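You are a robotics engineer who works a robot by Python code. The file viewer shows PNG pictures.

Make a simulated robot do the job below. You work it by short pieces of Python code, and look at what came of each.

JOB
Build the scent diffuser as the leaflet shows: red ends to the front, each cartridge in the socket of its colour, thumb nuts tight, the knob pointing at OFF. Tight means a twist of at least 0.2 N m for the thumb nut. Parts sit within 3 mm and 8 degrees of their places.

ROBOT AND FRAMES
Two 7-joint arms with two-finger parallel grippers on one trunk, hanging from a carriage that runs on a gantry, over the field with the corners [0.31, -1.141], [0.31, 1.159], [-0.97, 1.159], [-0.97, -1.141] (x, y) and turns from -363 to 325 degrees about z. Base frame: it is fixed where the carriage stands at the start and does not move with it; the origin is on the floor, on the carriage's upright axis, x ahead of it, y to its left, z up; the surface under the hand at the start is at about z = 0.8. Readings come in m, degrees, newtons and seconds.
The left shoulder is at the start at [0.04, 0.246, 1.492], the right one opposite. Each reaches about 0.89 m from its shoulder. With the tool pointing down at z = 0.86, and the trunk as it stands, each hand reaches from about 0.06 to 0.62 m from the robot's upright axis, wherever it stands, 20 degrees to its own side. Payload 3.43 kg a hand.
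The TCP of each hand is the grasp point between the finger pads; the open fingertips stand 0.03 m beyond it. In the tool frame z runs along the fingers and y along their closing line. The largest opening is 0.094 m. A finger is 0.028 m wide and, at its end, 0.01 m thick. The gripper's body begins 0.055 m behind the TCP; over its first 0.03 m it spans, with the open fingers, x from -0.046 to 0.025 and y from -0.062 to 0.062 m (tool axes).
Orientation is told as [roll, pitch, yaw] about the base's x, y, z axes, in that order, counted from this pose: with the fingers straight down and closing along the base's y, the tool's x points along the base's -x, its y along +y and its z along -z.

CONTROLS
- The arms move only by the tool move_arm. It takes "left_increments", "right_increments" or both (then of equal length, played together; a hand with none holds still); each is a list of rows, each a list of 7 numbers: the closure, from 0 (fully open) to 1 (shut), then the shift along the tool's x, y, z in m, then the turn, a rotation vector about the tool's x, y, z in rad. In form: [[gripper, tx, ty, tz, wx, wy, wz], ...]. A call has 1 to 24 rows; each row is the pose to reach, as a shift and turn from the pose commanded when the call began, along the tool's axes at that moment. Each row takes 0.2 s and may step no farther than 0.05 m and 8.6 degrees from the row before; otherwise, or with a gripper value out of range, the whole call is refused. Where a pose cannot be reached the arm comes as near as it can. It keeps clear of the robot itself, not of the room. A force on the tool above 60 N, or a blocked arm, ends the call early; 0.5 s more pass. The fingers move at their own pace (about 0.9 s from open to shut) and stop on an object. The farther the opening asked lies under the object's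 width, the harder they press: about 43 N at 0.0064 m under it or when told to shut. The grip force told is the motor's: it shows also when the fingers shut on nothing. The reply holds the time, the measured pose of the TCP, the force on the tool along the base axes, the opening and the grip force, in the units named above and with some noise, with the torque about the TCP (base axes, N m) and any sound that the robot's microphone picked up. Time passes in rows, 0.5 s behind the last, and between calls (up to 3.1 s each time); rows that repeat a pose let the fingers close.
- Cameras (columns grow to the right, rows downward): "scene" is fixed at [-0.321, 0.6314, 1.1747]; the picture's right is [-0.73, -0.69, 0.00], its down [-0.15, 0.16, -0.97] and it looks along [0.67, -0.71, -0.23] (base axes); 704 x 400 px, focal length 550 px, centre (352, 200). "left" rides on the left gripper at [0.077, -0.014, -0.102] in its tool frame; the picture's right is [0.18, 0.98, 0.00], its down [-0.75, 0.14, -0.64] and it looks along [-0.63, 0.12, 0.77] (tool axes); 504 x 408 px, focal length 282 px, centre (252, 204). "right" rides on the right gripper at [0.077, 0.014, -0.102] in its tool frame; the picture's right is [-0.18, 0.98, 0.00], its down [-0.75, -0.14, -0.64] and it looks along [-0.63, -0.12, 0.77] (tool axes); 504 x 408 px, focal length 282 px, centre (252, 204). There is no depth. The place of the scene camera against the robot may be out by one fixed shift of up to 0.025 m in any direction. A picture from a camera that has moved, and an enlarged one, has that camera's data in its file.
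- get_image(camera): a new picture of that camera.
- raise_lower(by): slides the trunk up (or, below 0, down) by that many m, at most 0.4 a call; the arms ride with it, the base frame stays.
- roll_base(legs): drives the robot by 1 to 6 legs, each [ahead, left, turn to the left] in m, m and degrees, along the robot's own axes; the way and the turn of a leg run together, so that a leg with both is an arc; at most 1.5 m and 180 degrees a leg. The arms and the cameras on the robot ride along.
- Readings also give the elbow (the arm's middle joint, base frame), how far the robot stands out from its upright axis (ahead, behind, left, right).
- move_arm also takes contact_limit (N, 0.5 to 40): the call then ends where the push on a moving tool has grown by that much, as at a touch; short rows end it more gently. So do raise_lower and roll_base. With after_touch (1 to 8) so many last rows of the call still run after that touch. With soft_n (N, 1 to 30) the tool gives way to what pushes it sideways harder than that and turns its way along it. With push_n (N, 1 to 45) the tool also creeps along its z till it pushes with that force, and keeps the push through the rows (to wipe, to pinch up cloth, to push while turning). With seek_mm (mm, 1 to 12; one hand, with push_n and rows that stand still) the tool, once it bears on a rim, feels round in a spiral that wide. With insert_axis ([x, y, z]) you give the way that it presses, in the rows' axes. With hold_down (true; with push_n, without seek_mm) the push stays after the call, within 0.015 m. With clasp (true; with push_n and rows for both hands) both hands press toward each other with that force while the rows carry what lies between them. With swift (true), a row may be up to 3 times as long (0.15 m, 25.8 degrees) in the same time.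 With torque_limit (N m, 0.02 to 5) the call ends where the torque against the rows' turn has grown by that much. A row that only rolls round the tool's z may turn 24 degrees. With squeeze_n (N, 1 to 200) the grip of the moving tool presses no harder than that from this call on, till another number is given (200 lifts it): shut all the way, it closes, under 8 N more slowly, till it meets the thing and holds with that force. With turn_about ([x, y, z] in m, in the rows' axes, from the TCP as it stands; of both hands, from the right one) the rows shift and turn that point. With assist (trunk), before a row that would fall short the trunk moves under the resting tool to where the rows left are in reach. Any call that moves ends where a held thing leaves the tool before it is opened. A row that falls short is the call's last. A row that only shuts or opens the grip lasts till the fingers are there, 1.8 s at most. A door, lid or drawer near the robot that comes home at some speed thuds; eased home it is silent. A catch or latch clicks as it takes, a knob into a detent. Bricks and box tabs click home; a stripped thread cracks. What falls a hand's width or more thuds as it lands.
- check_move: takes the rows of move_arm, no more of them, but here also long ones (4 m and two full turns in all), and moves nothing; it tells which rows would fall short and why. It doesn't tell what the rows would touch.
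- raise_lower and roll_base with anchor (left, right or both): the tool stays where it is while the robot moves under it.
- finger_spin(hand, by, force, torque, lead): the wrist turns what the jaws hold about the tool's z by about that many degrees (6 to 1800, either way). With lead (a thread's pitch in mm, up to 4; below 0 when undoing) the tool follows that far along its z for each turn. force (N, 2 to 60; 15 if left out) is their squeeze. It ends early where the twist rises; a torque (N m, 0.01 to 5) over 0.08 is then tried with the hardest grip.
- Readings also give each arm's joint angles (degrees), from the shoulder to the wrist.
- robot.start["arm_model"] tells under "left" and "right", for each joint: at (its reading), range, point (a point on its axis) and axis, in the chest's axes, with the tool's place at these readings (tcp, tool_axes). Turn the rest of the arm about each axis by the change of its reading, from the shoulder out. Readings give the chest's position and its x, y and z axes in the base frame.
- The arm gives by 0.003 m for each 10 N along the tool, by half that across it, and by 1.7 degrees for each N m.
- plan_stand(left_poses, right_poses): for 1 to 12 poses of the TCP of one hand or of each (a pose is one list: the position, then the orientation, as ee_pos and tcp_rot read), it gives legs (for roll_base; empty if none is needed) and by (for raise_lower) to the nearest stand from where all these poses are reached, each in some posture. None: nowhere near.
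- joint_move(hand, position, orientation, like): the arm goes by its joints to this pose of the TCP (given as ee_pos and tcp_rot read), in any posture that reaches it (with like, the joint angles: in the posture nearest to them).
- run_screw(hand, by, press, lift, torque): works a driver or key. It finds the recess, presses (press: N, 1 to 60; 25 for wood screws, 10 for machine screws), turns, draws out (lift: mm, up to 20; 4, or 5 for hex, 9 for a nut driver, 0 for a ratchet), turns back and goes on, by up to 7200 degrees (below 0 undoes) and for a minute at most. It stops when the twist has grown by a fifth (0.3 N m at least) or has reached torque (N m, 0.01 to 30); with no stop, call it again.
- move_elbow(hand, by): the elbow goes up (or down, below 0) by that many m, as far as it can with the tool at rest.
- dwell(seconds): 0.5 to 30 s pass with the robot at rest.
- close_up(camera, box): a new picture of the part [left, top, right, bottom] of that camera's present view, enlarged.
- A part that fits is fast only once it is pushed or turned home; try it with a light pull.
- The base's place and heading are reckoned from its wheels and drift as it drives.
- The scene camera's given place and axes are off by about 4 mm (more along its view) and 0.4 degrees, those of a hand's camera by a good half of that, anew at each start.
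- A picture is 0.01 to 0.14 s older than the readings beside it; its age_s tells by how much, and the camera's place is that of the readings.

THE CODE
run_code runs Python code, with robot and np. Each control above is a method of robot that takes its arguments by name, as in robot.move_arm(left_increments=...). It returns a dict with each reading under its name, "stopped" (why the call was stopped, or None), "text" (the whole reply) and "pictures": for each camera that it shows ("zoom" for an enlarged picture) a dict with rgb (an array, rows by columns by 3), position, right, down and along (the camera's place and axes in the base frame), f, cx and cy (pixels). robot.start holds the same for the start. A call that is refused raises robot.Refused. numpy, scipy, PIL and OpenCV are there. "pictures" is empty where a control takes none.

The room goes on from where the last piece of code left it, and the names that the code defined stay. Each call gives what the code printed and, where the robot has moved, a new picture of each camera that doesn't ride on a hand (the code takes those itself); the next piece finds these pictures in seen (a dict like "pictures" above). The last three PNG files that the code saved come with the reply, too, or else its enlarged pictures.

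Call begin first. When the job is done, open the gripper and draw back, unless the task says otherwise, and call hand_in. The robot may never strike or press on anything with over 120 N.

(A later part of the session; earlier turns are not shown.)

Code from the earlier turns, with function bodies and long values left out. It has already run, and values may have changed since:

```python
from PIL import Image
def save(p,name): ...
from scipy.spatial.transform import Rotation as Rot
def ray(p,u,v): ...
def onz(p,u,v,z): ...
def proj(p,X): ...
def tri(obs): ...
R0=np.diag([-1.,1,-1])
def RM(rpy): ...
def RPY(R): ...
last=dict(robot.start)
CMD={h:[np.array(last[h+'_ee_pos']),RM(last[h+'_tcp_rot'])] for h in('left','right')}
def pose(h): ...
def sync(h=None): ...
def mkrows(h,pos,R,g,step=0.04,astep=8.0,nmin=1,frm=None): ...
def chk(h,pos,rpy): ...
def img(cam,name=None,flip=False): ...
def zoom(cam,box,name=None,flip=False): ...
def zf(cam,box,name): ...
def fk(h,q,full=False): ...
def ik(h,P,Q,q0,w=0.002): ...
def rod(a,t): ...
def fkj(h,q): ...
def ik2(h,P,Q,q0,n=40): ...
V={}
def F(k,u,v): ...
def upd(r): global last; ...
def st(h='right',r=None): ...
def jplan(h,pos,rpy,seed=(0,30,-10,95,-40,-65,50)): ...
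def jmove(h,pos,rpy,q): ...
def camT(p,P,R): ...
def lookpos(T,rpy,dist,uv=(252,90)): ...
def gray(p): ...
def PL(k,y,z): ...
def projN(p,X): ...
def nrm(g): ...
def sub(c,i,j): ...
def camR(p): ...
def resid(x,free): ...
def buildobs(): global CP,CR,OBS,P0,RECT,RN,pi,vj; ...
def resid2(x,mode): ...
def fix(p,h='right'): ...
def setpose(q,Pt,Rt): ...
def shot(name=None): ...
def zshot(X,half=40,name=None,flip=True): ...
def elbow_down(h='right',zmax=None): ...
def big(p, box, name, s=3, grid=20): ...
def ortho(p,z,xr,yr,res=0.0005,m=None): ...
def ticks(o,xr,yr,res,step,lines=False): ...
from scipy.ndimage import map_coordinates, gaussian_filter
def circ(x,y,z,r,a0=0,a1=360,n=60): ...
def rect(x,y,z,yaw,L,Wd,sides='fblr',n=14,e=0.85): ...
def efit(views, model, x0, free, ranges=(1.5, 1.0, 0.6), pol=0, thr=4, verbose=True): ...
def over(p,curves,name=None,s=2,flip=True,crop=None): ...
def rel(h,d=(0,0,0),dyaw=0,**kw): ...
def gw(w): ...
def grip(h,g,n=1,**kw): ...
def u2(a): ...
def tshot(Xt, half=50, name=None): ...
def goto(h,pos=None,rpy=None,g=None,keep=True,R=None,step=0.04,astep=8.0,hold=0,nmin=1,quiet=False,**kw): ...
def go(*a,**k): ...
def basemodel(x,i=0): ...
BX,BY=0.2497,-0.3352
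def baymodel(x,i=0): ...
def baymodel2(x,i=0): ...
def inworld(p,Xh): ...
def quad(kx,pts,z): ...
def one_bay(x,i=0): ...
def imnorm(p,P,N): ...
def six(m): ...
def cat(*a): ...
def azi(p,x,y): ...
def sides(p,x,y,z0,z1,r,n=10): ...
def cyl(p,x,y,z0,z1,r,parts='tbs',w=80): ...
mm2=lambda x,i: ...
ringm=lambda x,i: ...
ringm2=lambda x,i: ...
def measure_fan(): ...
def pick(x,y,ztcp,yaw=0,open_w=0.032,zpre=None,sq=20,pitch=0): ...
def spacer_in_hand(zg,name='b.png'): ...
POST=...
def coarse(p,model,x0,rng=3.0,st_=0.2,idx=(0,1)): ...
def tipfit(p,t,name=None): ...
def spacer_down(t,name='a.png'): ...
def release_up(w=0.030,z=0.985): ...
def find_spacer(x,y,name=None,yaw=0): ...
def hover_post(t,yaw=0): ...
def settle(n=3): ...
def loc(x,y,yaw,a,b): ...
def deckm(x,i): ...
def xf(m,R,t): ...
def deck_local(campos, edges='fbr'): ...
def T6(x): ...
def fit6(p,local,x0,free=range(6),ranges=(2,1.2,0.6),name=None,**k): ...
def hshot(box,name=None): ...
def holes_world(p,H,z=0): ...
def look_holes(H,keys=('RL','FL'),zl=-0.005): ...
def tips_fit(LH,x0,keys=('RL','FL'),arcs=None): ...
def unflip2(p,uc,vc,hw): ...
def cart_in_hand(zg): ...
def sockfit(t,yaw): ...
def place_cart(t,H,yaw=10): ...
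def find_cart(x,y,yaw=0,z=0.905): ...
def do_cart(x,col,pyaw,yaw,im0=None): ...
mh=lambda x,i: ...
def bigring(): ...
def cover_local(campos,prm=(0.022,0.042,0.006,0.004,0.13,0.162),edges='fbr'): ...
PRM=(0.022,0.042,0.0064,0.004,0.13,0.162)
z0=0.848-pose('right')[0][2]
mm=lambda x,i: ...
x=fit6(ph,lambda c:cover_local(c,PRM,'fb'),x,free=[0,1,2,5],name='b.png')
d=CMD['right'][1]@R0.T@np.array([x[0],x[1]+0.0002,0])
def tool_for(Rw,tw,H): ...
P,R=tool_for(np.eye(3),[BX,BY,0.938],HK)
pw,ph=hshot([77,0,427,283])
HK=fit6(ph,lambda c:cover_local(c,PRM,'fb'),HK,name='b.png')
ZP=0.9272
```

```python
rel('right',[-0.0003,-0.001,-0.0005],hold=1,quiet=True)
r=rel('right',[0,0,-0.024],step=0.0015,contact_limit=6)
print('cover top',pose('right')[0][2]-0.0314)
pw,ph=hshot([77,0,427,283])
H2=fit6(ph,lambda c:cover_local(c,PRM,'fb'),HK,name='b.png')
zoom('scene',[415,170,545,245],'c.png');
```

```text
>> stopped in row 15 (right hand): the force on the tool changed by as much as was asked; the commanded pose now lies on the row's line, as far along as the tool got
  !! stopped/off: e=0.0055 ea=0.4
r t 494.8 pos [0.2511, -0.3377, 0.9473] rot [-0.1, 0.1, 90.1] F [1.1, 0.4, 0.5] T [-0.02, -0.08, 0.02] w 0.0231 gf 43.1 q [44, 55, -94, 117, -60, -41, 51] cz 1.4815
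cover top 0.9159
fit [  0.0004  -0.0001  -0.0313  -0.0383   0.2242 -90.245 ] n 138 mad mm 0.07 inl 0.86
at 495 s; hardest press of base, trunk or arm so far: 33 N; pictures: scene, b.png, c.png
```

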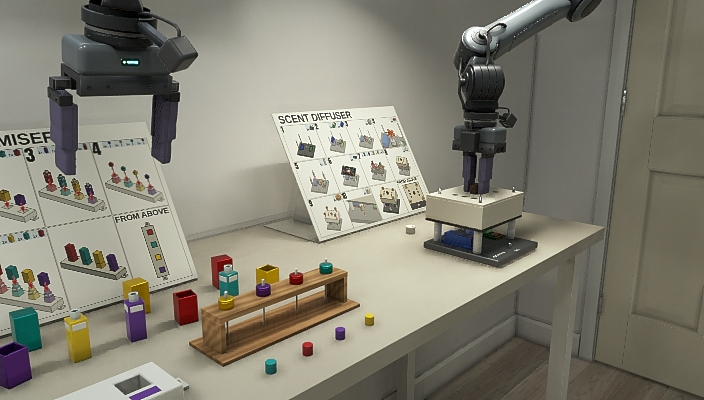

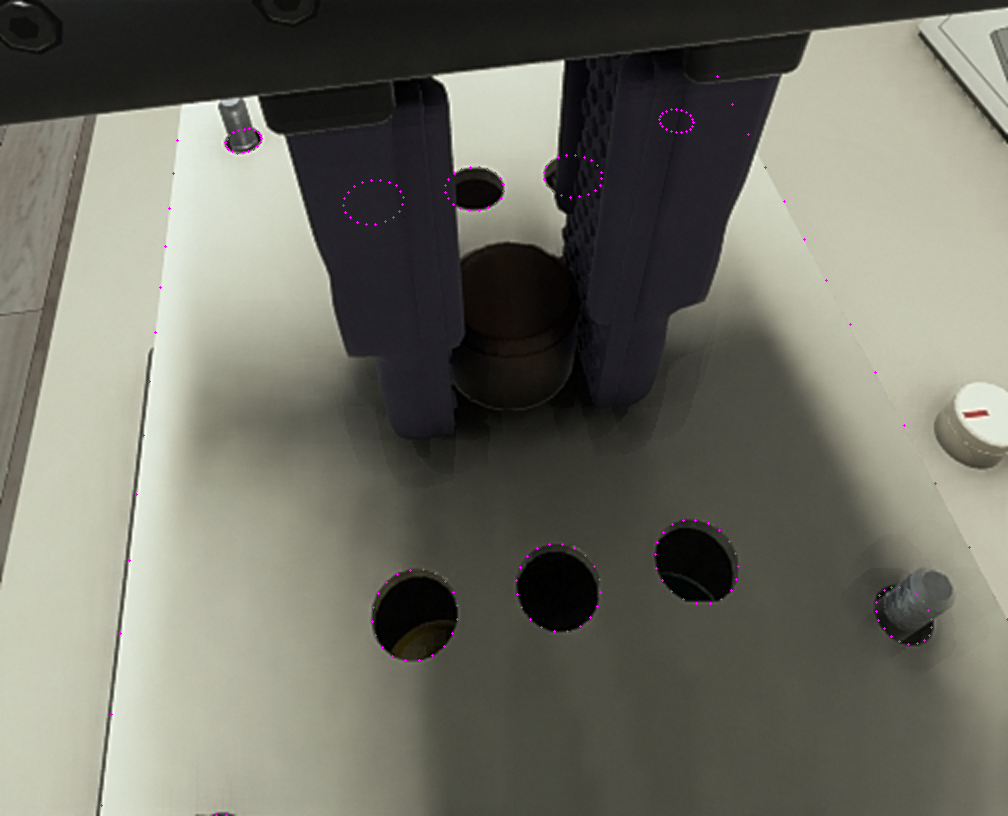

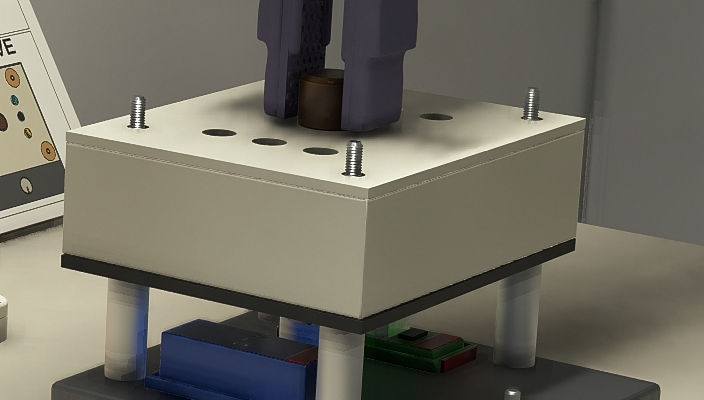

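```python
release_up(0.040,1.01)
go([0.40,-0.48,1.0],[0,0,10],g=gw(0.06),quiet=True)
go([0.412,-0.487,0.88],[0,0,10],hold=3,step=0.025); sync('right')
V['n1']=p=zshot([0.428,-0.486,0.806],42,'a.png')
zoom('scene',[425,195,475,225],'c.png');
```

```text
r t 495.5 pos [0.2511, -0.3377, 0.9472] rot [-0.1, 0.1, 90.1] F [-0.2, -0.1, -0.3] T [-0.01, 0.0, 0.05] w 0.0399 gf 0.0 q [44, 55, -94, 117, -60, -41, 51] cz 1.4815
r t 501.5 pos [0.4086, -0.4867, 0.88] rot [0.3, -0.3, 10.0] F [0.3, -0.6, 0.2] T [0.01, -0.03, 0.0] w 0.0598 gf 0.1 q [45, 52, -84, 76, -52, -17, 96] cz 1.4831
at 502 s; hardest press of base, trunk or arm so far: 33 N; pictures: scene, a.png, c.png
```

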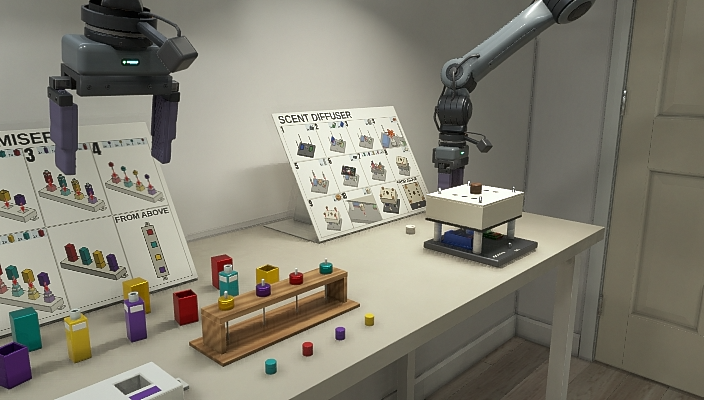

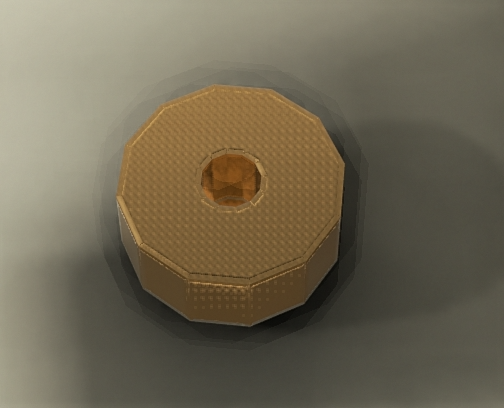

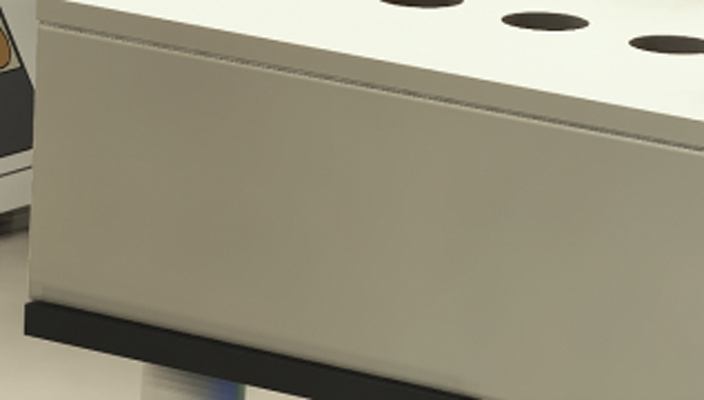

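```python
def gon(x,y,z,ap,ph,a0,a1,n=5):
    P=[];N=[]; hw=ap*np.tan(np.radians(15))*0.7
    for k_ in range(12):
        a=ph+30*k_
        if (a-a0)%360<=(a1-a0):
            for t in np.linspace(-hw,hw,n): P.append(np.array([x,y,z])+ap*u2(a)+t*u2(a+90)); N.append(u2(a))
    return np.array(P),np.array(N)
def gon_sel(x,y,z,ap,ph,ks,n=5):
    P=[];N=[]; hw=ap*np.tan(np.radians(15))*0.7
    for k_ in ks:
        a=ph+30*k_
        for t in np.linspace(-hw,hw,n): P.append(np.array([x,y,z])+ap*u2(a)+t*u2(a+90)); N.append(u2(a))
    return np.array(P),np.array(N)
def ks_in(ph,a0,a1): return [k_ for k_ in range(12) if (ph+30*k_-a0)%360<=(a1-a0)]
def nutmodel(p,x0,arcs=((-90,90),(110,250))):
    az=azi(p,x0[0],x0[1]); k1=ks_in(x0[2],az+arcs[0][0],az+arcs[0][1]); k2=ks_in(x0[2],az+arcs[1][0],az+arcs[1][1])
    return lambda x,i: cat(gon_sel(x[0],x[1],x[4],x[3],x[2],k1),gon_sel(x[0],x[1],x[5],x[3],x[2],k2))
go([0.375,-0.495,0.865],[0,0,10],hold=3,step=0.02)
V['n2']=zshot([0.428,-0.486,0.806],42,'b.png')
for z in(0.81,0.812):
    c=onz(*F('n1',232,180),z); vv=[onz(*F('n1',*q),z)-c for q in((216,85),(273,89),(320,118),(344,165),(341,217),(117,197),(126,145),(164,103))]
    print(c,[(round(np.linalg.norm(v),4),round(np.degrees(np.arctan2(v[1],v[0]))%30,1)) for v in vv])
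```

```text
r t 502.6 pos [0.3752, -0.4982, 0.8661] rot [0.0, 0.2, 10.1] F [-0.5, -0.3, 0.3] T [0.02, 0.0, 0.0] w 0.0598 gf 0.2 q [41, 55, -85, 78, -48, -18, 95] cz 1.4831
[ 0.4289 -0.4837  0.81  ] [(np.float64(0.013), np.float64(8.4)), (np.float64(0.0132), np.float64(8.4)), (np.float64(0.0131), np.float64(8.5)), (np.float64(0.013), np.float64(8.1)), (np.float64(0.0131), np.float64(8.3)), (np.float64(0.0132), np.float64(9.0)), (np.float64(0.0131), np.float64(8.8)), (np.float64(0.0132), np.float64(7.5))]
[ 0.4277 -0.4837  0.812 ] [(np.float64(0.0129), np.float64(8.4)), (np.float64(0.013), np.float64(8.4)), (np.float64(0.013), np.float64(8.5)), (np.float64(0.0128), np.float64(8.1)), (np.float64(0.013), np.float64(8.3)), (np.float64(0.013), np.float64(9.0)), (np.float64(0.013), np.float64(8.8)), (np.float64(0.013), np.float64(7.5))]
at 503 s; hardest press of base, trunk or arm so far: 33 N; pictures: scene, b.png
```

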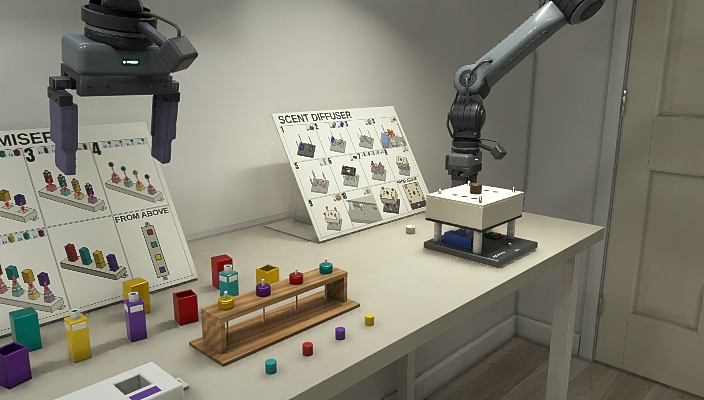

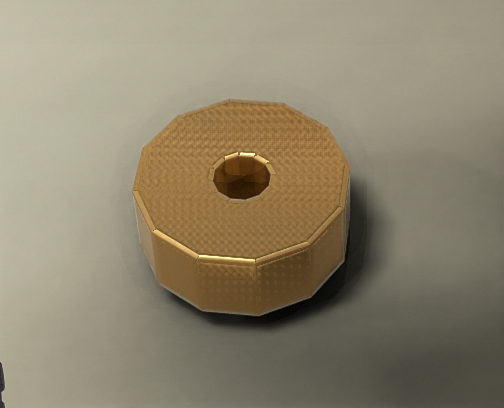

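```python
x0=[0.428,-0.4837,23.4,0.01256,0.8115,0.802]
ms=[nutmodel(V[k_],x0) for k_ in('n1','n2')]
for j,k_ in enumerate(('n1','n2')):
    x=coarse(V[k_],ms[j],x0,3); x=efit([V[k_]],ms[j],x,[0,1,2,4,5],ranges=(1.2,0.8,0.5),thr=2)
    over(V[k_],[ms[j](x,0)],'a.png',s=1)
print(tri([F('n1',232,180),F('n2',242,176)]),tri([F('n1',249,327),F('n2',259,317)]))
```

```text
fit [ 0.4275 -0.4836 23.616   0.0126  0.8124  0.8023] n 53 mad mm 0.01 inl 0.92
fit [ 0.4268 -0.4847 23.6955  0.0126  0.8126  0.8026] n 50 mad mm 0.01 inl 1.00
(array([ 0.4288, -0.4841,  0.8104]), [array([-4. ,  1.2]), array([ 3.8, -1.1])]) (array([ 0.4166, -0.486 ,  0.7984]), [array([-4.4,  1.3]), array([ 4.2, -1.2])])
at 503 s; hardest press of base, trunk or arm so far: 33 N; pictures: a.png
```

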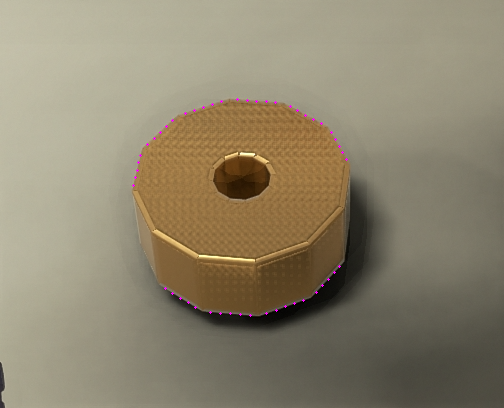

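```python
AP=0.01256
def nut_in_hand(zg):
    _,p=tshot([0.0,0,-0.025],55); zt=0.8122-zg
    mm=lambda x,i: cat(gon_sel(x[0],x[1],x[2],AP,x[3],[0,-1,-2],6),gon_sel(x[0],x[1],x[2]-0.010,AP,x[3],[5,6,7],6),circ(x[0],x[1],x[2],0.0036,n=24))
    x=coarse(p,mm,[0,-0.0003,zt,0],3); x=efit([p],mm,x,[0,1,3],ranges=(0.8,0.5),thr=2)
    return np.array([x[0],x[1],0.8-zg]),over(p,[mm(x,0)],s=1)
def pick_nut(x,y,yaw):
    go([x,y,0.86],[0,0,yaw],g=gw(0.037),step=0.02,hold=3,quiet=True); sync('right')
    p=zshot([x,y,0.806],55); x0=[x,y,yaw,AP,0.8122,0.8022]; mm=nutmodel(p,x0,((-60,60),(120,240)))
    xx=coarse(p,mm,x0,4); xx=efit([p],mm,xx,[0,1,2],ranges=(0.8,0.5),thr=2)
    Pt=p['tool'][0]; d=np.array([xx[0],xx[1],0.834])-Pt; print('to nut',d*1e3)
    r=rel('right',d,step=0.005,contact_limit=4,hold=1,quiet=True)
    grip('right',1.0,squeeze_n=20); zg=pose('right')[0][2]
    rel('right',[0,0,0.02],step=0.01,quiet=True)
    return nut_in_hand(zg)
ZC=0.9155
def coverfit(t,x0=None):
    p=fix(zoom('right',[52,0,452,324])); 
    mm=lambda x,i: xf(cover_local(p['position'],PRM,''),*T6(x))
    x=np.array([BX,BY,ZC,0,0,0.]) if x0 is None else x0
    x=coarse(p,mm,x,3); x=efit([p],mm,x,[0,1,2,5],ranges=(1.2,0.8,0.6),thr=6)
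    return p,x,over(p,[mm(x,0)],s=1)
def hover_nut(t,H,yaw=270):
    P=CMD['right'][0]; go([P[0],P[1],1.0],step=0.03,quiet=True)
    y0=RPY(CMD['right'][1])[2]%360
    if y0>330: y0-=360
    o=Rot.from_euler('z',yaw,degrees=True).apply([H[0],H[1],0]); P=CMD['right'][0].copy(); Q=np.array([t[0]-o[0],t[1]-o[1],1.0])
    go((P+Q)/2,[0,0,(y0+yaw)/2],quiet=True)
    go(Q,[0,0,yaw],hold=3,quiet=True); sync('right')
    go([Q[0],Q[1],ZP+0.034-H[2]],[0,0,yaw],hold=2)
HN,im1=pick_nut(0.4275,-0.4840,23.6)
hover_nut(POST['RL'],HN)
pc,xc,im2=coverfit(POST['RL'])
p=zshot([*POST['RL'],0.922],42); 
im3=over(p,[circ(*POST['RL'],xc[2]+0.012,0.002,n=16),circ(*loc(xc[0],xc[1],xc[5],0.05,0.055),xc[2],0.004,n=20)],s=1)
Image.fromarray(np.hstack([im1,im2,im3])).save('a.png')
```

```text
fit [ 0.4267 -0.4839 23.7498  0.0126  0.8122  0.8022] n 40 mad mm 0.04 inl 0.82
to nut [ -2.2772   0.9051 -25.7886]
r t 507.1 pos [0.4272, -0.4833, 0.8331] rot [-0.1, 0.1, 23.3] F [0.5, 0.6, 0.4] T [0.01, -0.01, 0.01] w 0.0241 gf 21.7 q [44, 44, -87, 61, -48, -13, 78] cz 1.4831
fit [ 0.0005 -0.0004 -0.0209 -0.0441] n 59 mad mm 0.10 inl 0.80
r t 517.5 pos [0.3003, -0.279, 0.9954] rot [0.0, 0.1, -90.0] F [0.3, 0.8, -0.7] T [0.0, 0.0, -0.02] w 0.0241 gf 20.3 q [69, 41, -111, 117, -65, -30, -108] cz 1.4832
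fit [ 0.2491 -0.3351  0.9152  0.      0.     -0.1292] n 118 mad mm 0.19 inl 0.74
at 518 s; hardest press of base, trunk or arm so far: 33 N; pictures: scene, a.png
```

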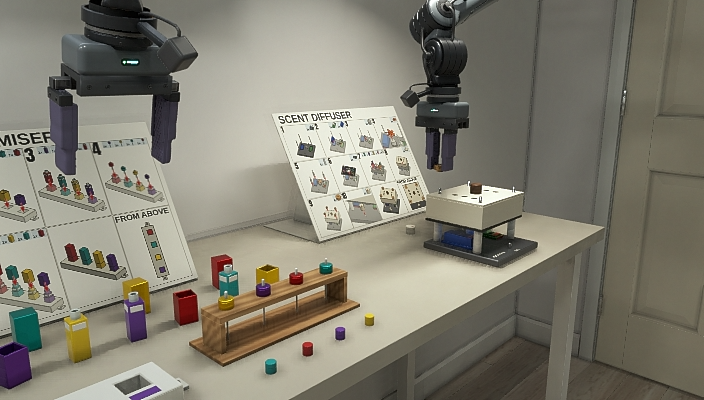

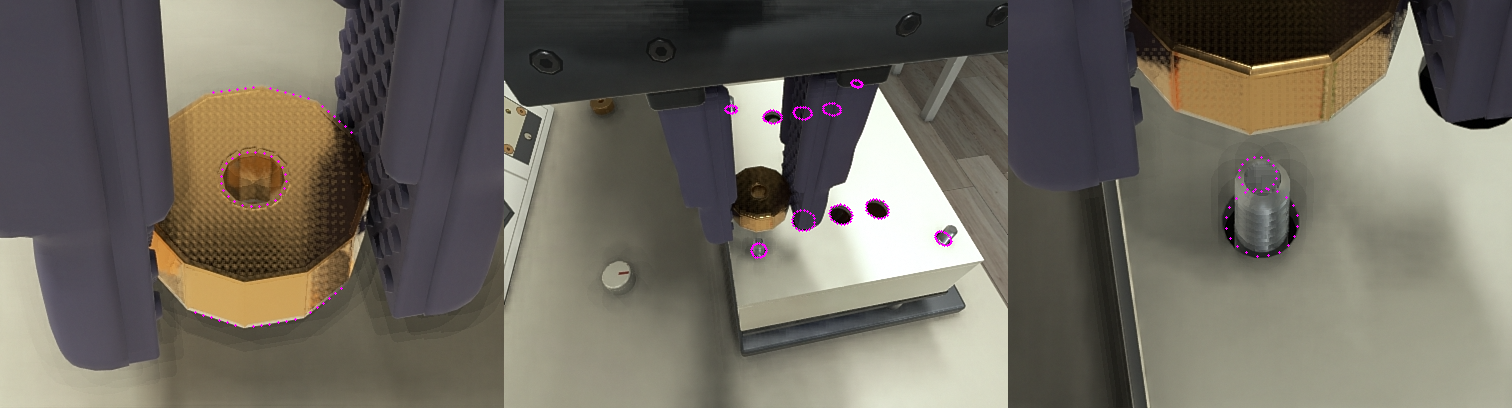

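```python
def nut_refit(H):
    _,p=tshot([0.0,0,-0.025],55); zt=H[2]+0.0122
    mm=lambda x,i: cat(gon_sel(x[0],x[1],x[2],AP,x[3],[0,-1,-2],6),gon_sel(x[0],x[1],x[2]-0.010,AP,x[3],[5,6,7],6))
    best=None
    for a in(-8,-4,0,4,8):
        x=coarse(p,mm,[H[0],H[1],zt,a],1.5); x=efit([p],mm,x,[0,1,3],ranges=(1.0,0.6,0.4),thr=2,verbose=False)
        if best is None or abs(x[3])<abs(best[3]): best=x
    x=efit([p],mm,best,[0,1,2,3],ranges=(1.0,0.6,0.4),thr=2)
    return x,over(p,[mm(x,0),circ(x[0],x[1],x[2],0.0037,n=20)],s=1)
xn,im1=nut_refit(HN)
def coverfit(x0=None):
    p=fix(zoom('right',[52,0,452,324])); g=gaussian_filter(gray(p).astype(np.float32),1)
    x=np.array([BX,BY,ZC,0,0,0.]) if x0 is None else np.array(x0)
    def base(prm=PRM):
        vx,vy,vr,hr,L,Wd=prm; out=[]
        for b in(1,-1):
            for a in(1,0,-1): out.append(circ(a*vx,b*vy,0,vr,n=24))
        n=sum(len(o[0]) for o in out); out.append(rect(0,0,0,0,L,Wd,'fblr',n=50,e=0.95)); return cat(*out),n
    m,n=base(); P,N=xf(m,*T6(x)); sg=np.where(np.arange(len(P))<n,1,-1)[:,None]
    uv=projN(p,P+N[:,:3]*sg*0.0035); br=map_coordinates(g,[uv[:,1],uv[:,0]],order=1)
    uv2=projN(p,P-N[:,:3]*sg*0.0035); b2=map_coordinates(g,[uv2[:,1],uv2[:,0]],order=1)
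    ok=(br>115)&((np.arange(len(P))<n)|(b2>100))&(uv[:,0]>5)&(uv[:,0]<498)&(uv[:,1]>5)&(uv[:,1]<402)
    mm=lambda x,i: xf((m[0][ok],m[1][ok]),*T6(x))
    x=coarse(p,mm,x,2.5); x=efit([p],mm,x,[0,1,2,5],ranges=(1.0,0.8,0.6),thr=6)
    return p,x,over(p,[mm(x,0)],s=1)
pc,xc,im2=coverfit()
def tipfit2(t,zt):
    p=zshot([t[0],t[1],0.922],42)
    mm=lambda x,i: cat(circ(x[0],x[1],zt,0.002,n=30),sides(p,x[0],x[1],zt-0.011,zt-0.003,0.003))
    x=coarse(p,mm,t,2.5); x=efit([p],mm,x,[0,1],ranges=(0.4,0.3),thr=2)
    return x,over(p,[mm(x,0)],s=1)
xt,im3=tipfit2(POST['RL'],xc[2]+0.012)
Image.fromarray(np.hstack([im1,im2,im3])).save('a.png')
```

```text
fit [ 0.0006 -0.0003 -0.021   0.3006] n 36 mad mm 0.02 inl 0.97
fit [ 0.2491 -0.3351  0.9152  0.      0.     -0.2443] n 147 mad mm 0.07 inl 0.99
fit [ 0.2993 -0.2798] n 49 mad mm 0.04 inl 1.00
at 518 s; hardest press of base, trunk or arm so far: 33 N; pictures: a.png
```

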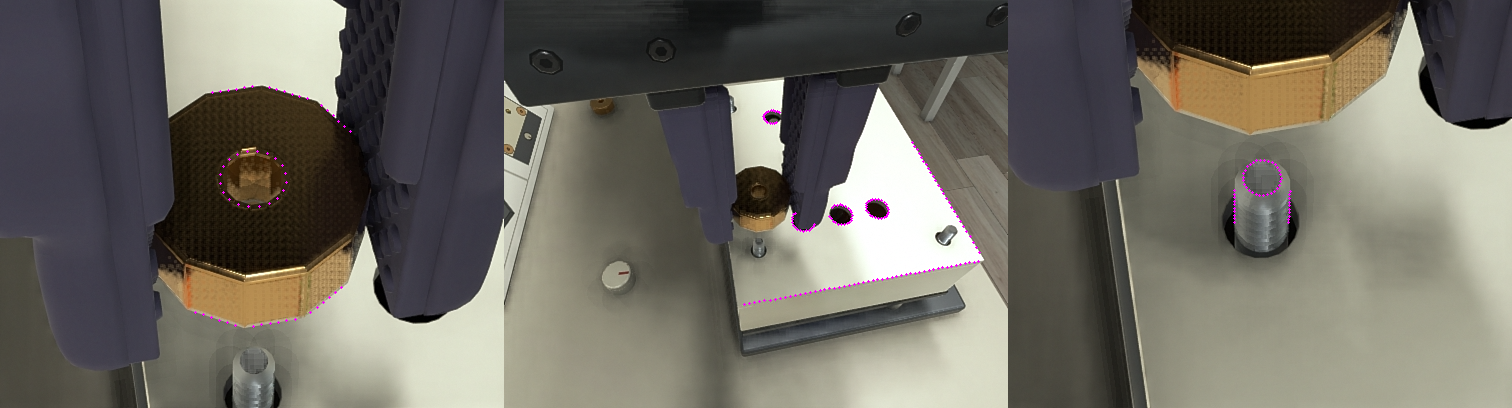

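```python
def set_nut(H,xc,xt):
    R,t=T6(xc); tl=R.T@(np.array([xt[0],xt[1],xc[2]+0.012])-t); print('tip on cover',tl)
    p,x=pc,xc
    for gap in(0.005,0.003,0.002):
        R,t=T6(x); d=R@tl+t-inworld(p,H); print('offset mm',d*1e3,RPY(p['tool'][1]))
        assert np.hypot(*d[:2])<0.006
        if gap<0.004 and np.hypot(*d[:2])<0.0004: break
        rel('right',[d[0],d[1],d[2]+gap],step=0.008,hold=2,quiet=True)
        p,x,im=coverfit(x)
    R,t=T6(x); d=R@tl+t-inworld(p,H); print('offset mm',d*1e3)
    r=rel('right',[0,0,d[2]-0.008],step=0.001,contact_limit=3)
    p,x,im=coverfit(x); R,t=T6(x); d=R@tl+t-inworld(p,H); print('after touch: tip - nut bottom, mm',d*1e3)
    return x,tl
HN=np.array([xn[0],xn[1],xn[2]-0.0122])
xc2,tl=set_nut(HN,xc,xt)
_,p=tshot([0.0,0,-0.03],60,'a.png')
zoom('scene',[420,170,470,205],'c.png');
```

```text
tip on cover [0.05   0.0555 0.012 ]
offset mm [ -0.4241  -0.8033 -34.7935] [ -0.0595   0.095  -89.9947]
fit [ 0.2499 -0.3346  0.9149  0.      0.     -0.3291] n 105 mad mm 0.06 inl 0.97
offset mm [-1.2323  0.5135 -4.7916] [ -0.0274   0.074  -90.0139]
fit [ 0.25   -0.3355  0.9155  0.      0.     -0.2521] n 103 mad mm 0.07 inl 0.99
offset mm [-0.2698 -0.4967 -3.0259] [ -0.0463   0.0977 -89.9777]
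fit [ 0.2495 -0.3355  0.9145  0.      0.     -0.2846] n 98 mad mm 0.07 inl 1.00
offset mm [ 0.4885  0.129  -1.7678]
   >> stopped in row 10 (right hand): the force on the tool changed by as much as was asked; the commanded pose now lies on the row's line, as far along as the tool got
  !! stopped/off: e=0.0022 ea=0.1
r t 523.3 pos [0.3003, -0.2804, 0.9519] rot [0.0, 0.1, -90.0] F [1.2, -0.2, -2.7] T [0.01, 0.0, -0.01] w 0.0241 gf 21.0 q [64, 40, -112, 111, -58, -32, -114] cz 1.4832
fit [ 0.2491 -0.3353  0.9148  0.      0.     -0.1437] n 81 mad mm 0.03 inl 1.00
after touch: tip - nut bottom, mm [0.2474 0.7082 8.6145]
at 523 s; hardest press of base, trunk or arm so far: 33 N; pictures: scene, a.png, c.png
```

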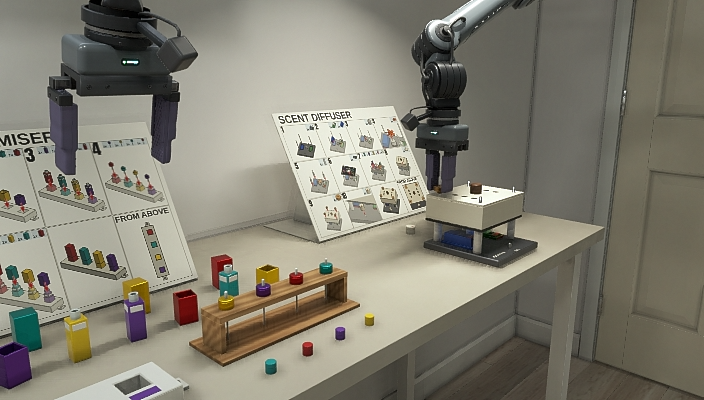

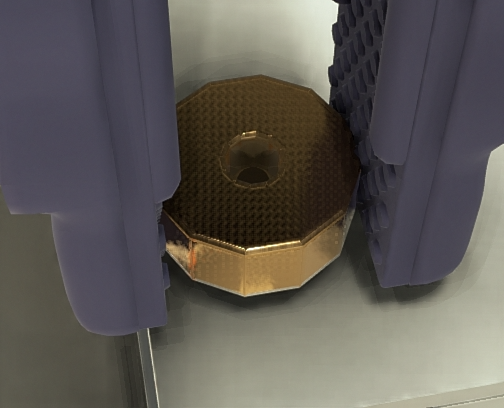

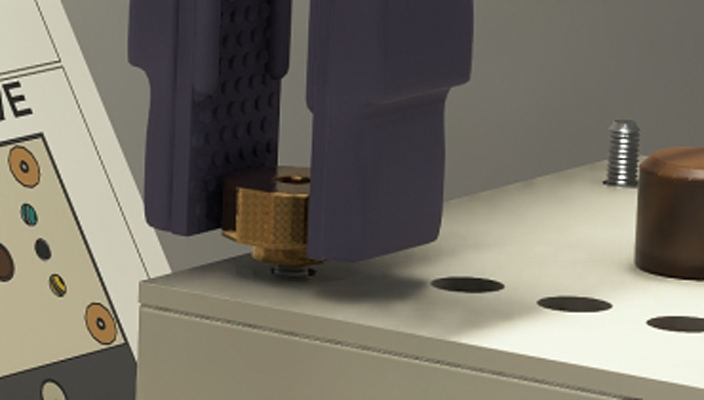

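```python
r=upd(robot.finger_spin(hand='right',by=360,force=15,torque=0.3,lead=1.0)); sync('right'); st(); print(r['text'])
zoom('scene',[420,170,470,205],'c.png');
_,p=tshot([0.0,0,-0.03],60,'a.png')
```

```text
>> fingers rolled: 360.0 / strokes: 3
r t 541.6 pos [0.3005, -0.2816, 0.9526] rot [0.3, 0.0, 90.2] F [0.2, -0.4, 0.1] T [-0.01, 0.0, 0.01] w 0.0384 gf 0.1 q [36, 42, -75, 108, -77, -43, 55] cz 1.483
time_s: 541.6
left_ee_pos: [0.2708, 0.3808, 1.084]
left_tcp_rot: [0.0, -14.9, 0.0]
left_force: [0.9, 0.1, 0.2]
left_mean force: [-0.2, 0.09, -0.16]
left_wrist_torque: [0.01, -0.03, -0.04]
left_gripper_width: 0.094
left_gripper_force: 0.1
left_joint angles: [-31.2, 124.0, -37.1, 127.7, -1.4, -15.0, 117.0]
left_elbow: [0.1505, 0.4412, 1.6176]
right_ee_pos: [0.3005, -0.2816, 0.9526]
right_tcp_rot: [0.3, 0.0, 90.2]
right_force: [0.2, -0.4, 0.1]
right_mean force: [-0.07, -0.06, 0.05]
right_wrist_torque: [-0.01, 0.0, 0.01]
right_gripper_width: 0.0384
right_gripper_force: 0.1
right_joint angles: [35.8, 42.1, -74.9, 107.9, -76.9, -43.2, 54.9]
right_elbow: [0.208, -0.5499, 1.2693]
trunk travel left (down, up): [-0.716, 0.065]
robot x, y, heading: [-0.0005, -0.0981, 0.0]
stands out: [0.413, 0.094, 0.614, 0.525]
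chest position: [0.0013, -0.0979, 1.483]
chest axes: [[1.0, 0.0, 0.0], [0.0, 1.0, 0.0], [0.0, 0.0, 1.0]]
hardest press of base, trunk or arm so far: 33 N
stops so far: 1
fingers rolled: 360.0
strokes: 3
at 542 s; hardest press of base, trunk or arm so far: 33 N; pictures: scene, c.png, a.png
```

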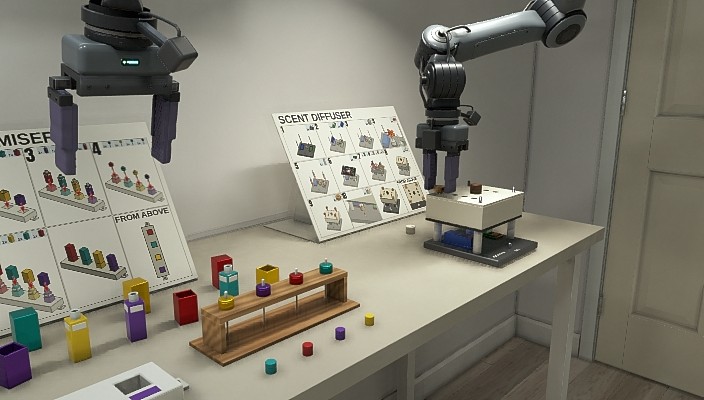

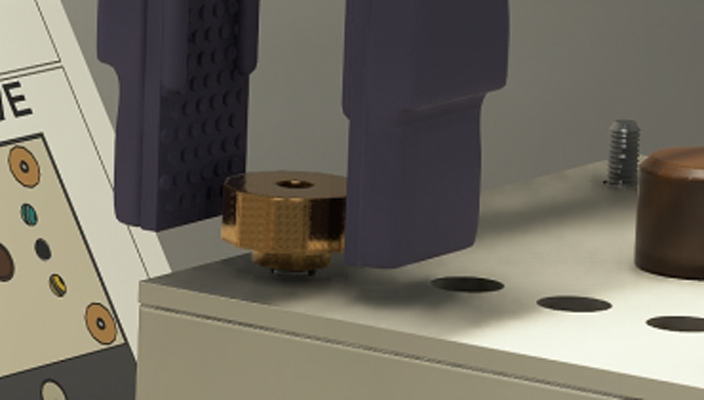

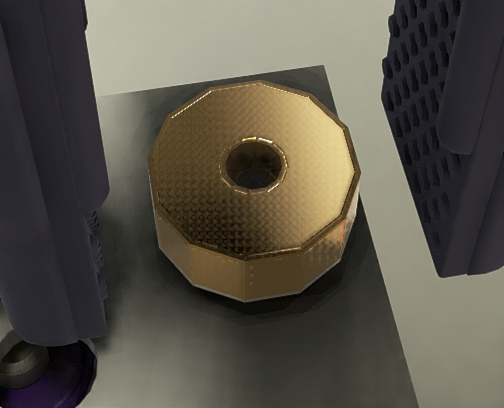

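```python
r=upd(robot.finger_spin(hand='right',by=1440,force=15,torque=0.3,lead=1.0)); sync('right'); st()
zoom('scene',[420,170,470,205],'c.png');
_,p=tshot([0.0,0,-0.03],60,'a.png')
zoom('scene',[415,170,545,275],'b.png');
```

```text
>> fingers rolled: 820.0 / strokes: 7
r t 601.7 pos [0.3016, -0.2806, 0.9483] rot [0.1, 0.1, -11.0] F [0.2, 0.1, -0.9] T [-0.01, -0.01, 0.0] w 0.038 gf 0.0 q [24, 39, -58, 106, -84, -50, 150] cz 1.4829
at 602 s; hardest press of base, trunk or arm so far: 33 N; pictures: scene, c.png, a.png, b.png
```

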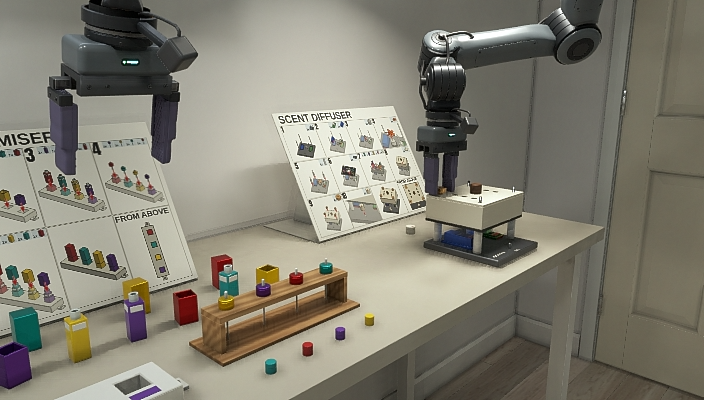

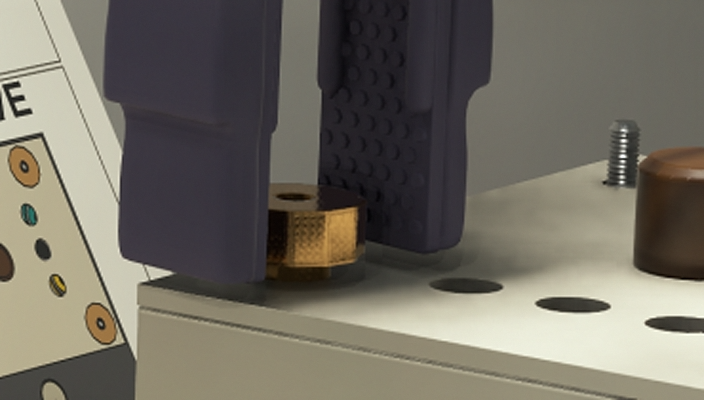

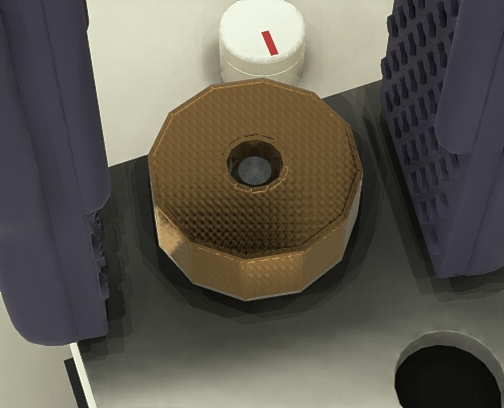

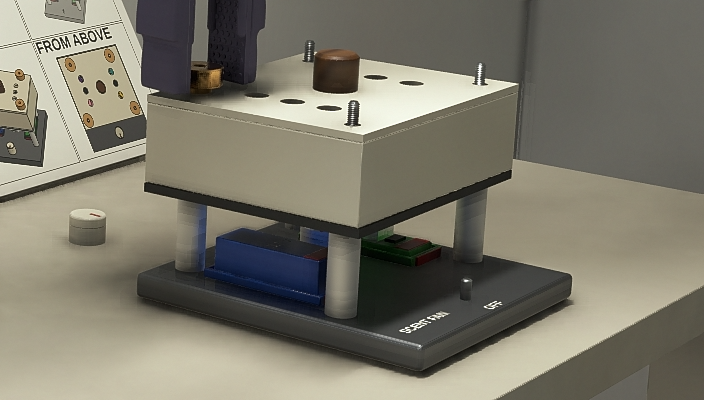

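```python
print(r['text']); print({k_:v for k_,v in r.items() if not k_.startswith(('left','text'))})
```

```text
time_s: 601.7
left_ee_pos: [0.2708, 0.3808, 1.0841]
left_tcp_rot: [0.0, -14.9, 0.0]
left_force: [-0.6, 0.0, 0.4]
left_mean force: [0.14, 0.2, -0.07]
left_wrist_torque: [0.0, -0.02, 0.03]
left_gripper_width: 0.094
left_gripper_force: 0.0
left_joint angles: [-31.2, 124.0, -37.1, 127.7, -1.4, -15.0, 117.0]
left_elbow: [0.1505, 0.4412, 1.6176]
right_ee_pos: [0.3016, -0.2806, 0.9483]
right_tcp_rot: [0.1, 0.1, -11.0]
right_force: [0.2, 0.1, -0.9]
right_mean force: [-0.13, -0.15, -0.1]
right_wrist_torque: [-0.01, -0.01, 0.0]
right_gripper_width: 0.038
right_gripper_force: 0.0
right_joint angles: [23.5, 39.0, -58.4, 106.3, -83.6, -49.6, 150.5]
right_elbow: [0.1665, -0.5397, 1.2332]
trunk travel left (down, up): [-0.716, 0.065]
robot x, y, heading: [-0.0005, -0.0981, 0.0]
stands out: [0.413, 0.094, 0.614, 0.52]
chest position: [0.0013, -0.0979, 1.4829]
chest axes: [[1.0, 0.0, 0.0], [0.0, 1.0, 0.0], [0.0, 0.0, 1.0]]
hardest press of base, trunk or arm so far: 33 N
stops so far: 1
fingers rolled: 820.0
strokes: 7
{'stopped': None, 'time_s': 601.7, 'right_ee_pos': [0.3016, -0.2806, 0.9483], 'right_tcp_rot': [0.1, 0.1, -11.0], 'right_force': [0.2, 0.1, -0.9], 'right_mean force': [-0.13, -0.15, -0.1], 'right_wrist_torque': [-0.01, -0.01, 0.0], 'right_gripper_width': 0.038, 'right_gripper_force': 0.0, 'right_joint angles': [23.5, 39.0, -58.4, 106.3, -83.6, -49.6, 150.5], 'right_elbow': [0.1665, -0.5397, 1.2332], 'trunk travel left (down, up)': [-0.716, 0.065], 'robot x, y, heading': [-0.0005, -0.0981, 0.0], 'stands out': [0.413, 0.094, 0.614, 0.52], 'chest position': [0.0013, -0.0979, 1.4829], 'chest axes': [[1.0, 0.0, 0.0], [0.0, 1.0, 0.0], [0.0, 0.0, 1.0]], 'hardest press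 of base, trunk or arm so far': '33 N', 'stops so far': 1, 'fingers rolled': 820.0, 'strokes': 7, 'pictures': {}}
at 602 s; hardest press of base, trunk or arm so far: 33 N; pictures: none, as the robot has not moved
```

```python
r=upd(robot.finger_spin(hand='right',by=360,force=15,torque=0.3,lead=1.0)); sync('right'); st()
print(r['text'].split('stops so far')[1])
zoom('scene',[420,170,470,205],'c.png');
_,p=tshot([0.0,0,-0.03],60,'a.png')
zoom('scene',[415,170,545,275],'b.png');
```

```text
>> fingers rolled: 285.0 / strokes: 5 / stopped: the twist at the wrist rose to the torque asked for
r t 651.4 pos [0.3019, -0.2802, 0.9483] rot [0.1, -0.1, 64.3] F [-0.2, -0.2, 0.4] T [0.02, -0.02, 0.01] w 0.0376 gf 0.0 q [27, 40, -63, 107, -81, -48, 77] cz 1.4829
: 1
fingers rolled: 285.0
strokes: 5
stopped: the twist at the wrist rose to the torque asked for
at 651 s; hardest press of base, trunk or arm so far: 33 N; pictures: scene, c.png, a.png, b.png
```

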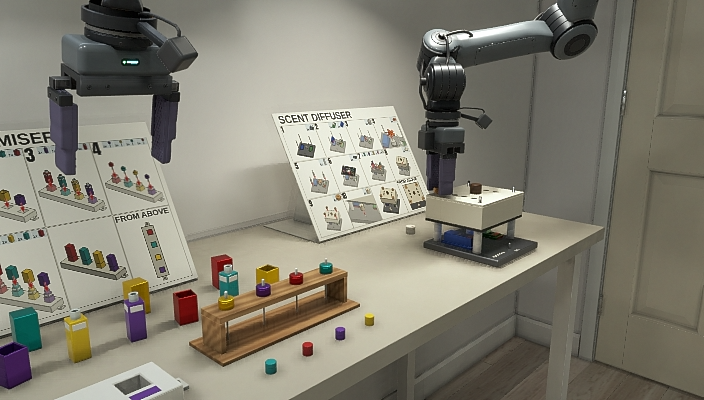

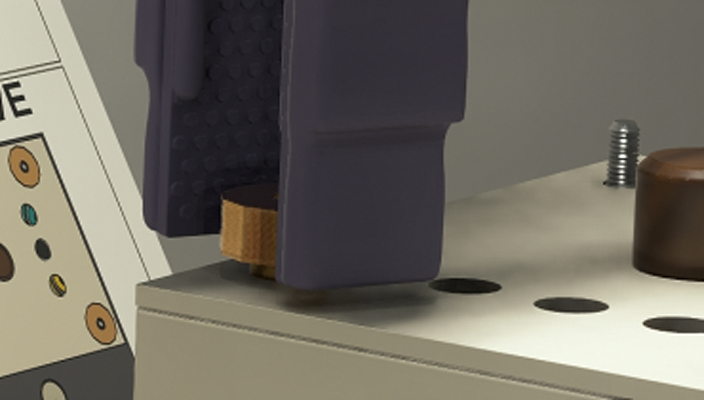

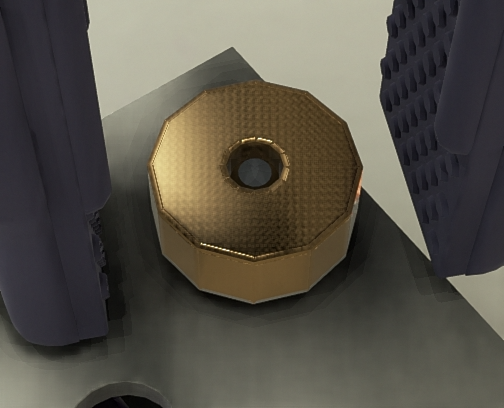

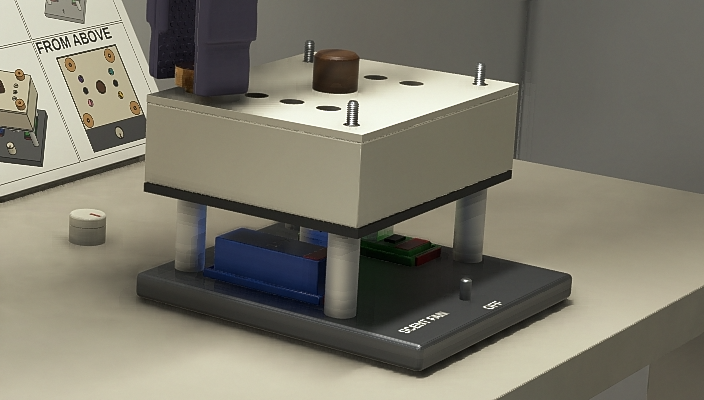

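```python
def nut_phase(t,zt=0.9285):
    p=zshot([t[0],t[1],zt-0.004],55); best=None
    im=gray(p)
    for ph in np.arange(0,30,5.):
        x0=[t[0],t[1],ph,AP,zt,zt-0.010]; mm=nutmodel(p,x0,((-75,75),(115,245)))
        x=coarse(p,mm,x0,3,0.3); x=efit([p],mm,x,[0,1,2],ranges=(0.9,0.6,0.4),thr=2,verbose=False)
        P,N=mm(x,0); uv,n=imnorm(p,P,N); g=gaussian_filter(np.asarray(p['rgb']).astype(float),(0.8,0.8,0))
        sc=np.mean(np.sqrt(np.sqrt(sum((map_coordinates(g[...,c],(uv+n)[:,::-1].T,order=1)-map_coordinates(g[...,c],(uv-n)[:,::-1].T,order=1))**2 for c in range(3)))))
        if best is None or sc>best[0]: best=(sc,x,mm)
    x=best[1]; x=efit([p],best[2],x,[0,1,2],ranges=(0.5,0.4),thr=2); return p,x,over(p,[best[2](x,0)],s=1)
def tz(n=3):
    L=[]
    for i in range(n): r=upd(robot.dwell(seconds=0.5)); L.append(r['right_wrist_torque'][2])
    return np.mean(L)
def twist_test(t,lim=0.27,maxdeg=12):
    p,x,im0=nut_phase(t); Pt,Rt=p['tool']; yaw=RPY(Rt)[2]
    dy=((x[2]-yaw+15)%30)-15
    rel('right',[x[0]-Pt[0],x[1]-Pt[1],0],dyaw=dy,hold=2,quiet=True)
    grip('right',1.0,squeeze_n=200); t0=tz(); tot=0; out=[]
    while tot<maxdeg:
        rel('right',dyaw=-0.5,quiet=True); tot+=0.5; T=(last['right_wrist_torque'][2]+tz(1))/2; out.append((tot,round(T,2)))
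        if T>lim: break
    T=tz(4); print('t0 %.3f'%t0,out,'held %.3f'%T,'yaw',last['right_tcp_rot'][2])
    grip('right',gw(0.038)); rel('right',dyaw=tot,quiet=True)
    p,x2,im1=nut_phase(t); print('nut turned by',((x2[2]-x[2]+15)%30)-15)
    return np.hstack([im0,im1])
Image.fromarray(twist_test(POST['RL'])).save('a.png')
```

```text
fit [ 0.3015 -0.2812  7.5725  0.0126  0.9285  0.9185] n 43 mad mm 0.04 inl 0.93
r t 652.9 pos [0.2999, -0.282, 0.9493] rot [-0.1, -0.1, 67.6] F [0.3, 0.1, 0.0] T [0.02, 0.05, 0.0] w 0.0239 gf 42.0 q [28, 41, -66, 107, -80, -47, 74] cz 1.4831
t0 -0.017 [(0.5, np.float64(0.16)), (1.0, np.float64(0.22)), (1.5, np.float64(0.16)), (2.0, np.float64(0.18)), (2.5, np.float64(0.16)), (3.0, np.float64(0.14)), (3.5, np.float64(0.19)), (4.0, np.float64(0.2)), (4.5, np.float64(0.16)), (5.0, np.float64(0.18)), (5.5, np.float64(0.24)), (6.0, np.float64(0.16)), (6.5, np.float64(0.24)), (7.0, np.float64(0.17)), (7.5, np.float64(0.18)), (8.0, np.float64(0.22)), (8.5, np.float64(0.18)), (9.0, np.float64(0.14)), (9.5, np.float64(0.21)), (10.0, np.float64(0.22)), (10.5, np.float64(0.14)), (11.0, np.float64(0.18)), (11.5, np.float64(0.24)), (12.0, np.float64(0.2))] held 0.115 yaw 55.9
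r t 680.0 pos [0.3012, -0.2825, 0.9483] rot [0.1, -0.2, 55.5] F [-0.1, 0.7, 0.3] T [-0.01, 0.02, 0.02] w 0.0378 gf 0.1 q [38, 43, -78, 108, -74, -42, 89] cz 1.4831
fit [ 0.3005 -0.282  24.626   0.0126  0.9285  0.9185] n 43 mad mm 0.10 inl 0.95
nut turned by -12.946546461953304
at 681 s; hardest press of base, trunk or arm so far: 33 N; pictures: scene, a.png
```

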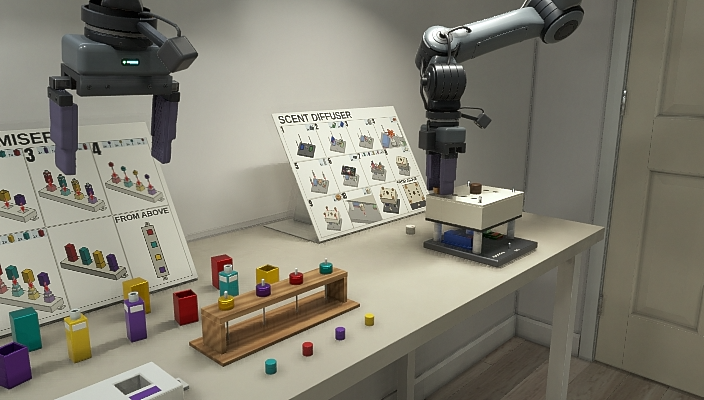

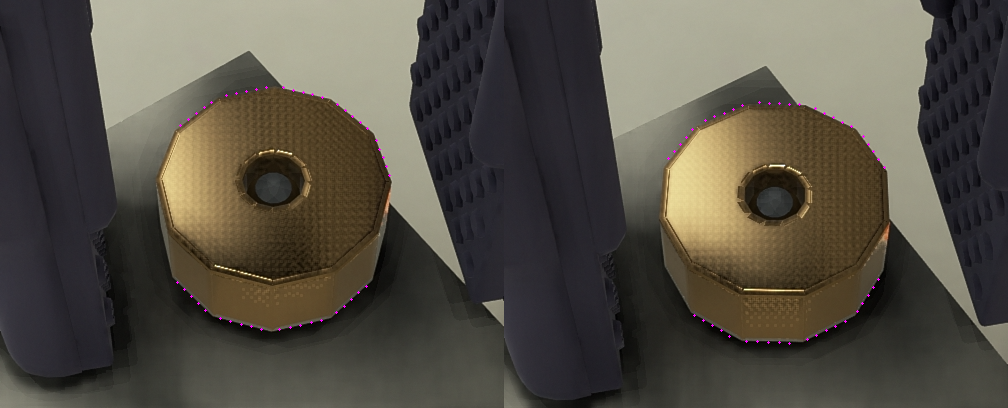

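```python
def regrip(t):
    p,x,im0=nut_phase(t); Pt,Rt=p['tool']; yaw=RPY(Rt)[2]
    dy=((x[2]-yaw+15)%30)-15
    rel('right',[x[0]-Pt[0],x[1]-Pt[1],0],dyaw=dy,hold=2,quiet=True)
    grip('right',1.0,squeeze_n=200); return x
def turn(deg,lim,rate=2.0):
    y0=last['right_tcp_rot'][2]; n=int(np.ceil(deg/rate))
    rows=[[1.0,0,0,0.001*deg/360*i/n,0,0,float(np.radians(deg*i/n))] for i in range(1,n+1)]
    r=upd(robot.move_arm(right_increments=rows,torque_limit=lim)); sync('right')
    d=(y0-last['right_tcp_rot'][2]+180)%360-180
    print('limit',lim,'turned %.1f'%d,'T',last['right_wrist_torque'],'F',last['right_force'],'w',last['right_gripper_width'])
    return d,bool(r['stopped'])
rel('right',dyaw=60,quiet=True)
x=regrip(POST['RL'])
for lim in(0.2,0.25,0.3):
    settle(5); print('before',last['right_wrist_torque'])
    turn(24,lim)
zoom('scene',[415,170,545,275],'b.png');
```

```text
fit [ 0.3005 -0.2806 -4.0092  0.0126  0.9285  0.9185] n 49 mad mm 0.06 inl 1.00
r t 684.6 pos [0.3003, -0.2819, 0.9482] rot [0.0, 0.2, 116.0] F [-0.4, -0.1, 0.7] T [-0.01, 0.06, 0.0] w 0.0241 gf 43.6 q [44, 43, -86, 108, -71, -40, 31] cz 1.4829
before [0.03, -0.02, 0.0]
   >> stopped in row 2 (right hand): the torque grew by the amount asked; the commanded pose is now the measured one
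limit 0.2 turned 0.5 T [0.02, 0.01, -0.1] F [-1.2, 0.0, -0.2] w 0.0241
before [0.02, 0.01, -0.03]
   >> stopped in row 2 (right hand): the torque grew by the amount asked; the commanded pose is now the measured one
limit 0.25 turned 1.0 T [-0.02, 0.05, -0.11] F [0.1, 0.1, -0.1] w 0.0241
before [0.01, -0.01, -0.04]
   >> stopped in row 3 (right hand): the torque grew by the amount asked; the commanded pose is now the measured one
limit 0.3 turned 1.3 T [0.01, -0.01, -0.19] F [-0.2, -0.5, 0.0] w 0.0241
at 690 s; hardest press of base, trunk or arm so far: 33 N; pictures: scene, b.png
```

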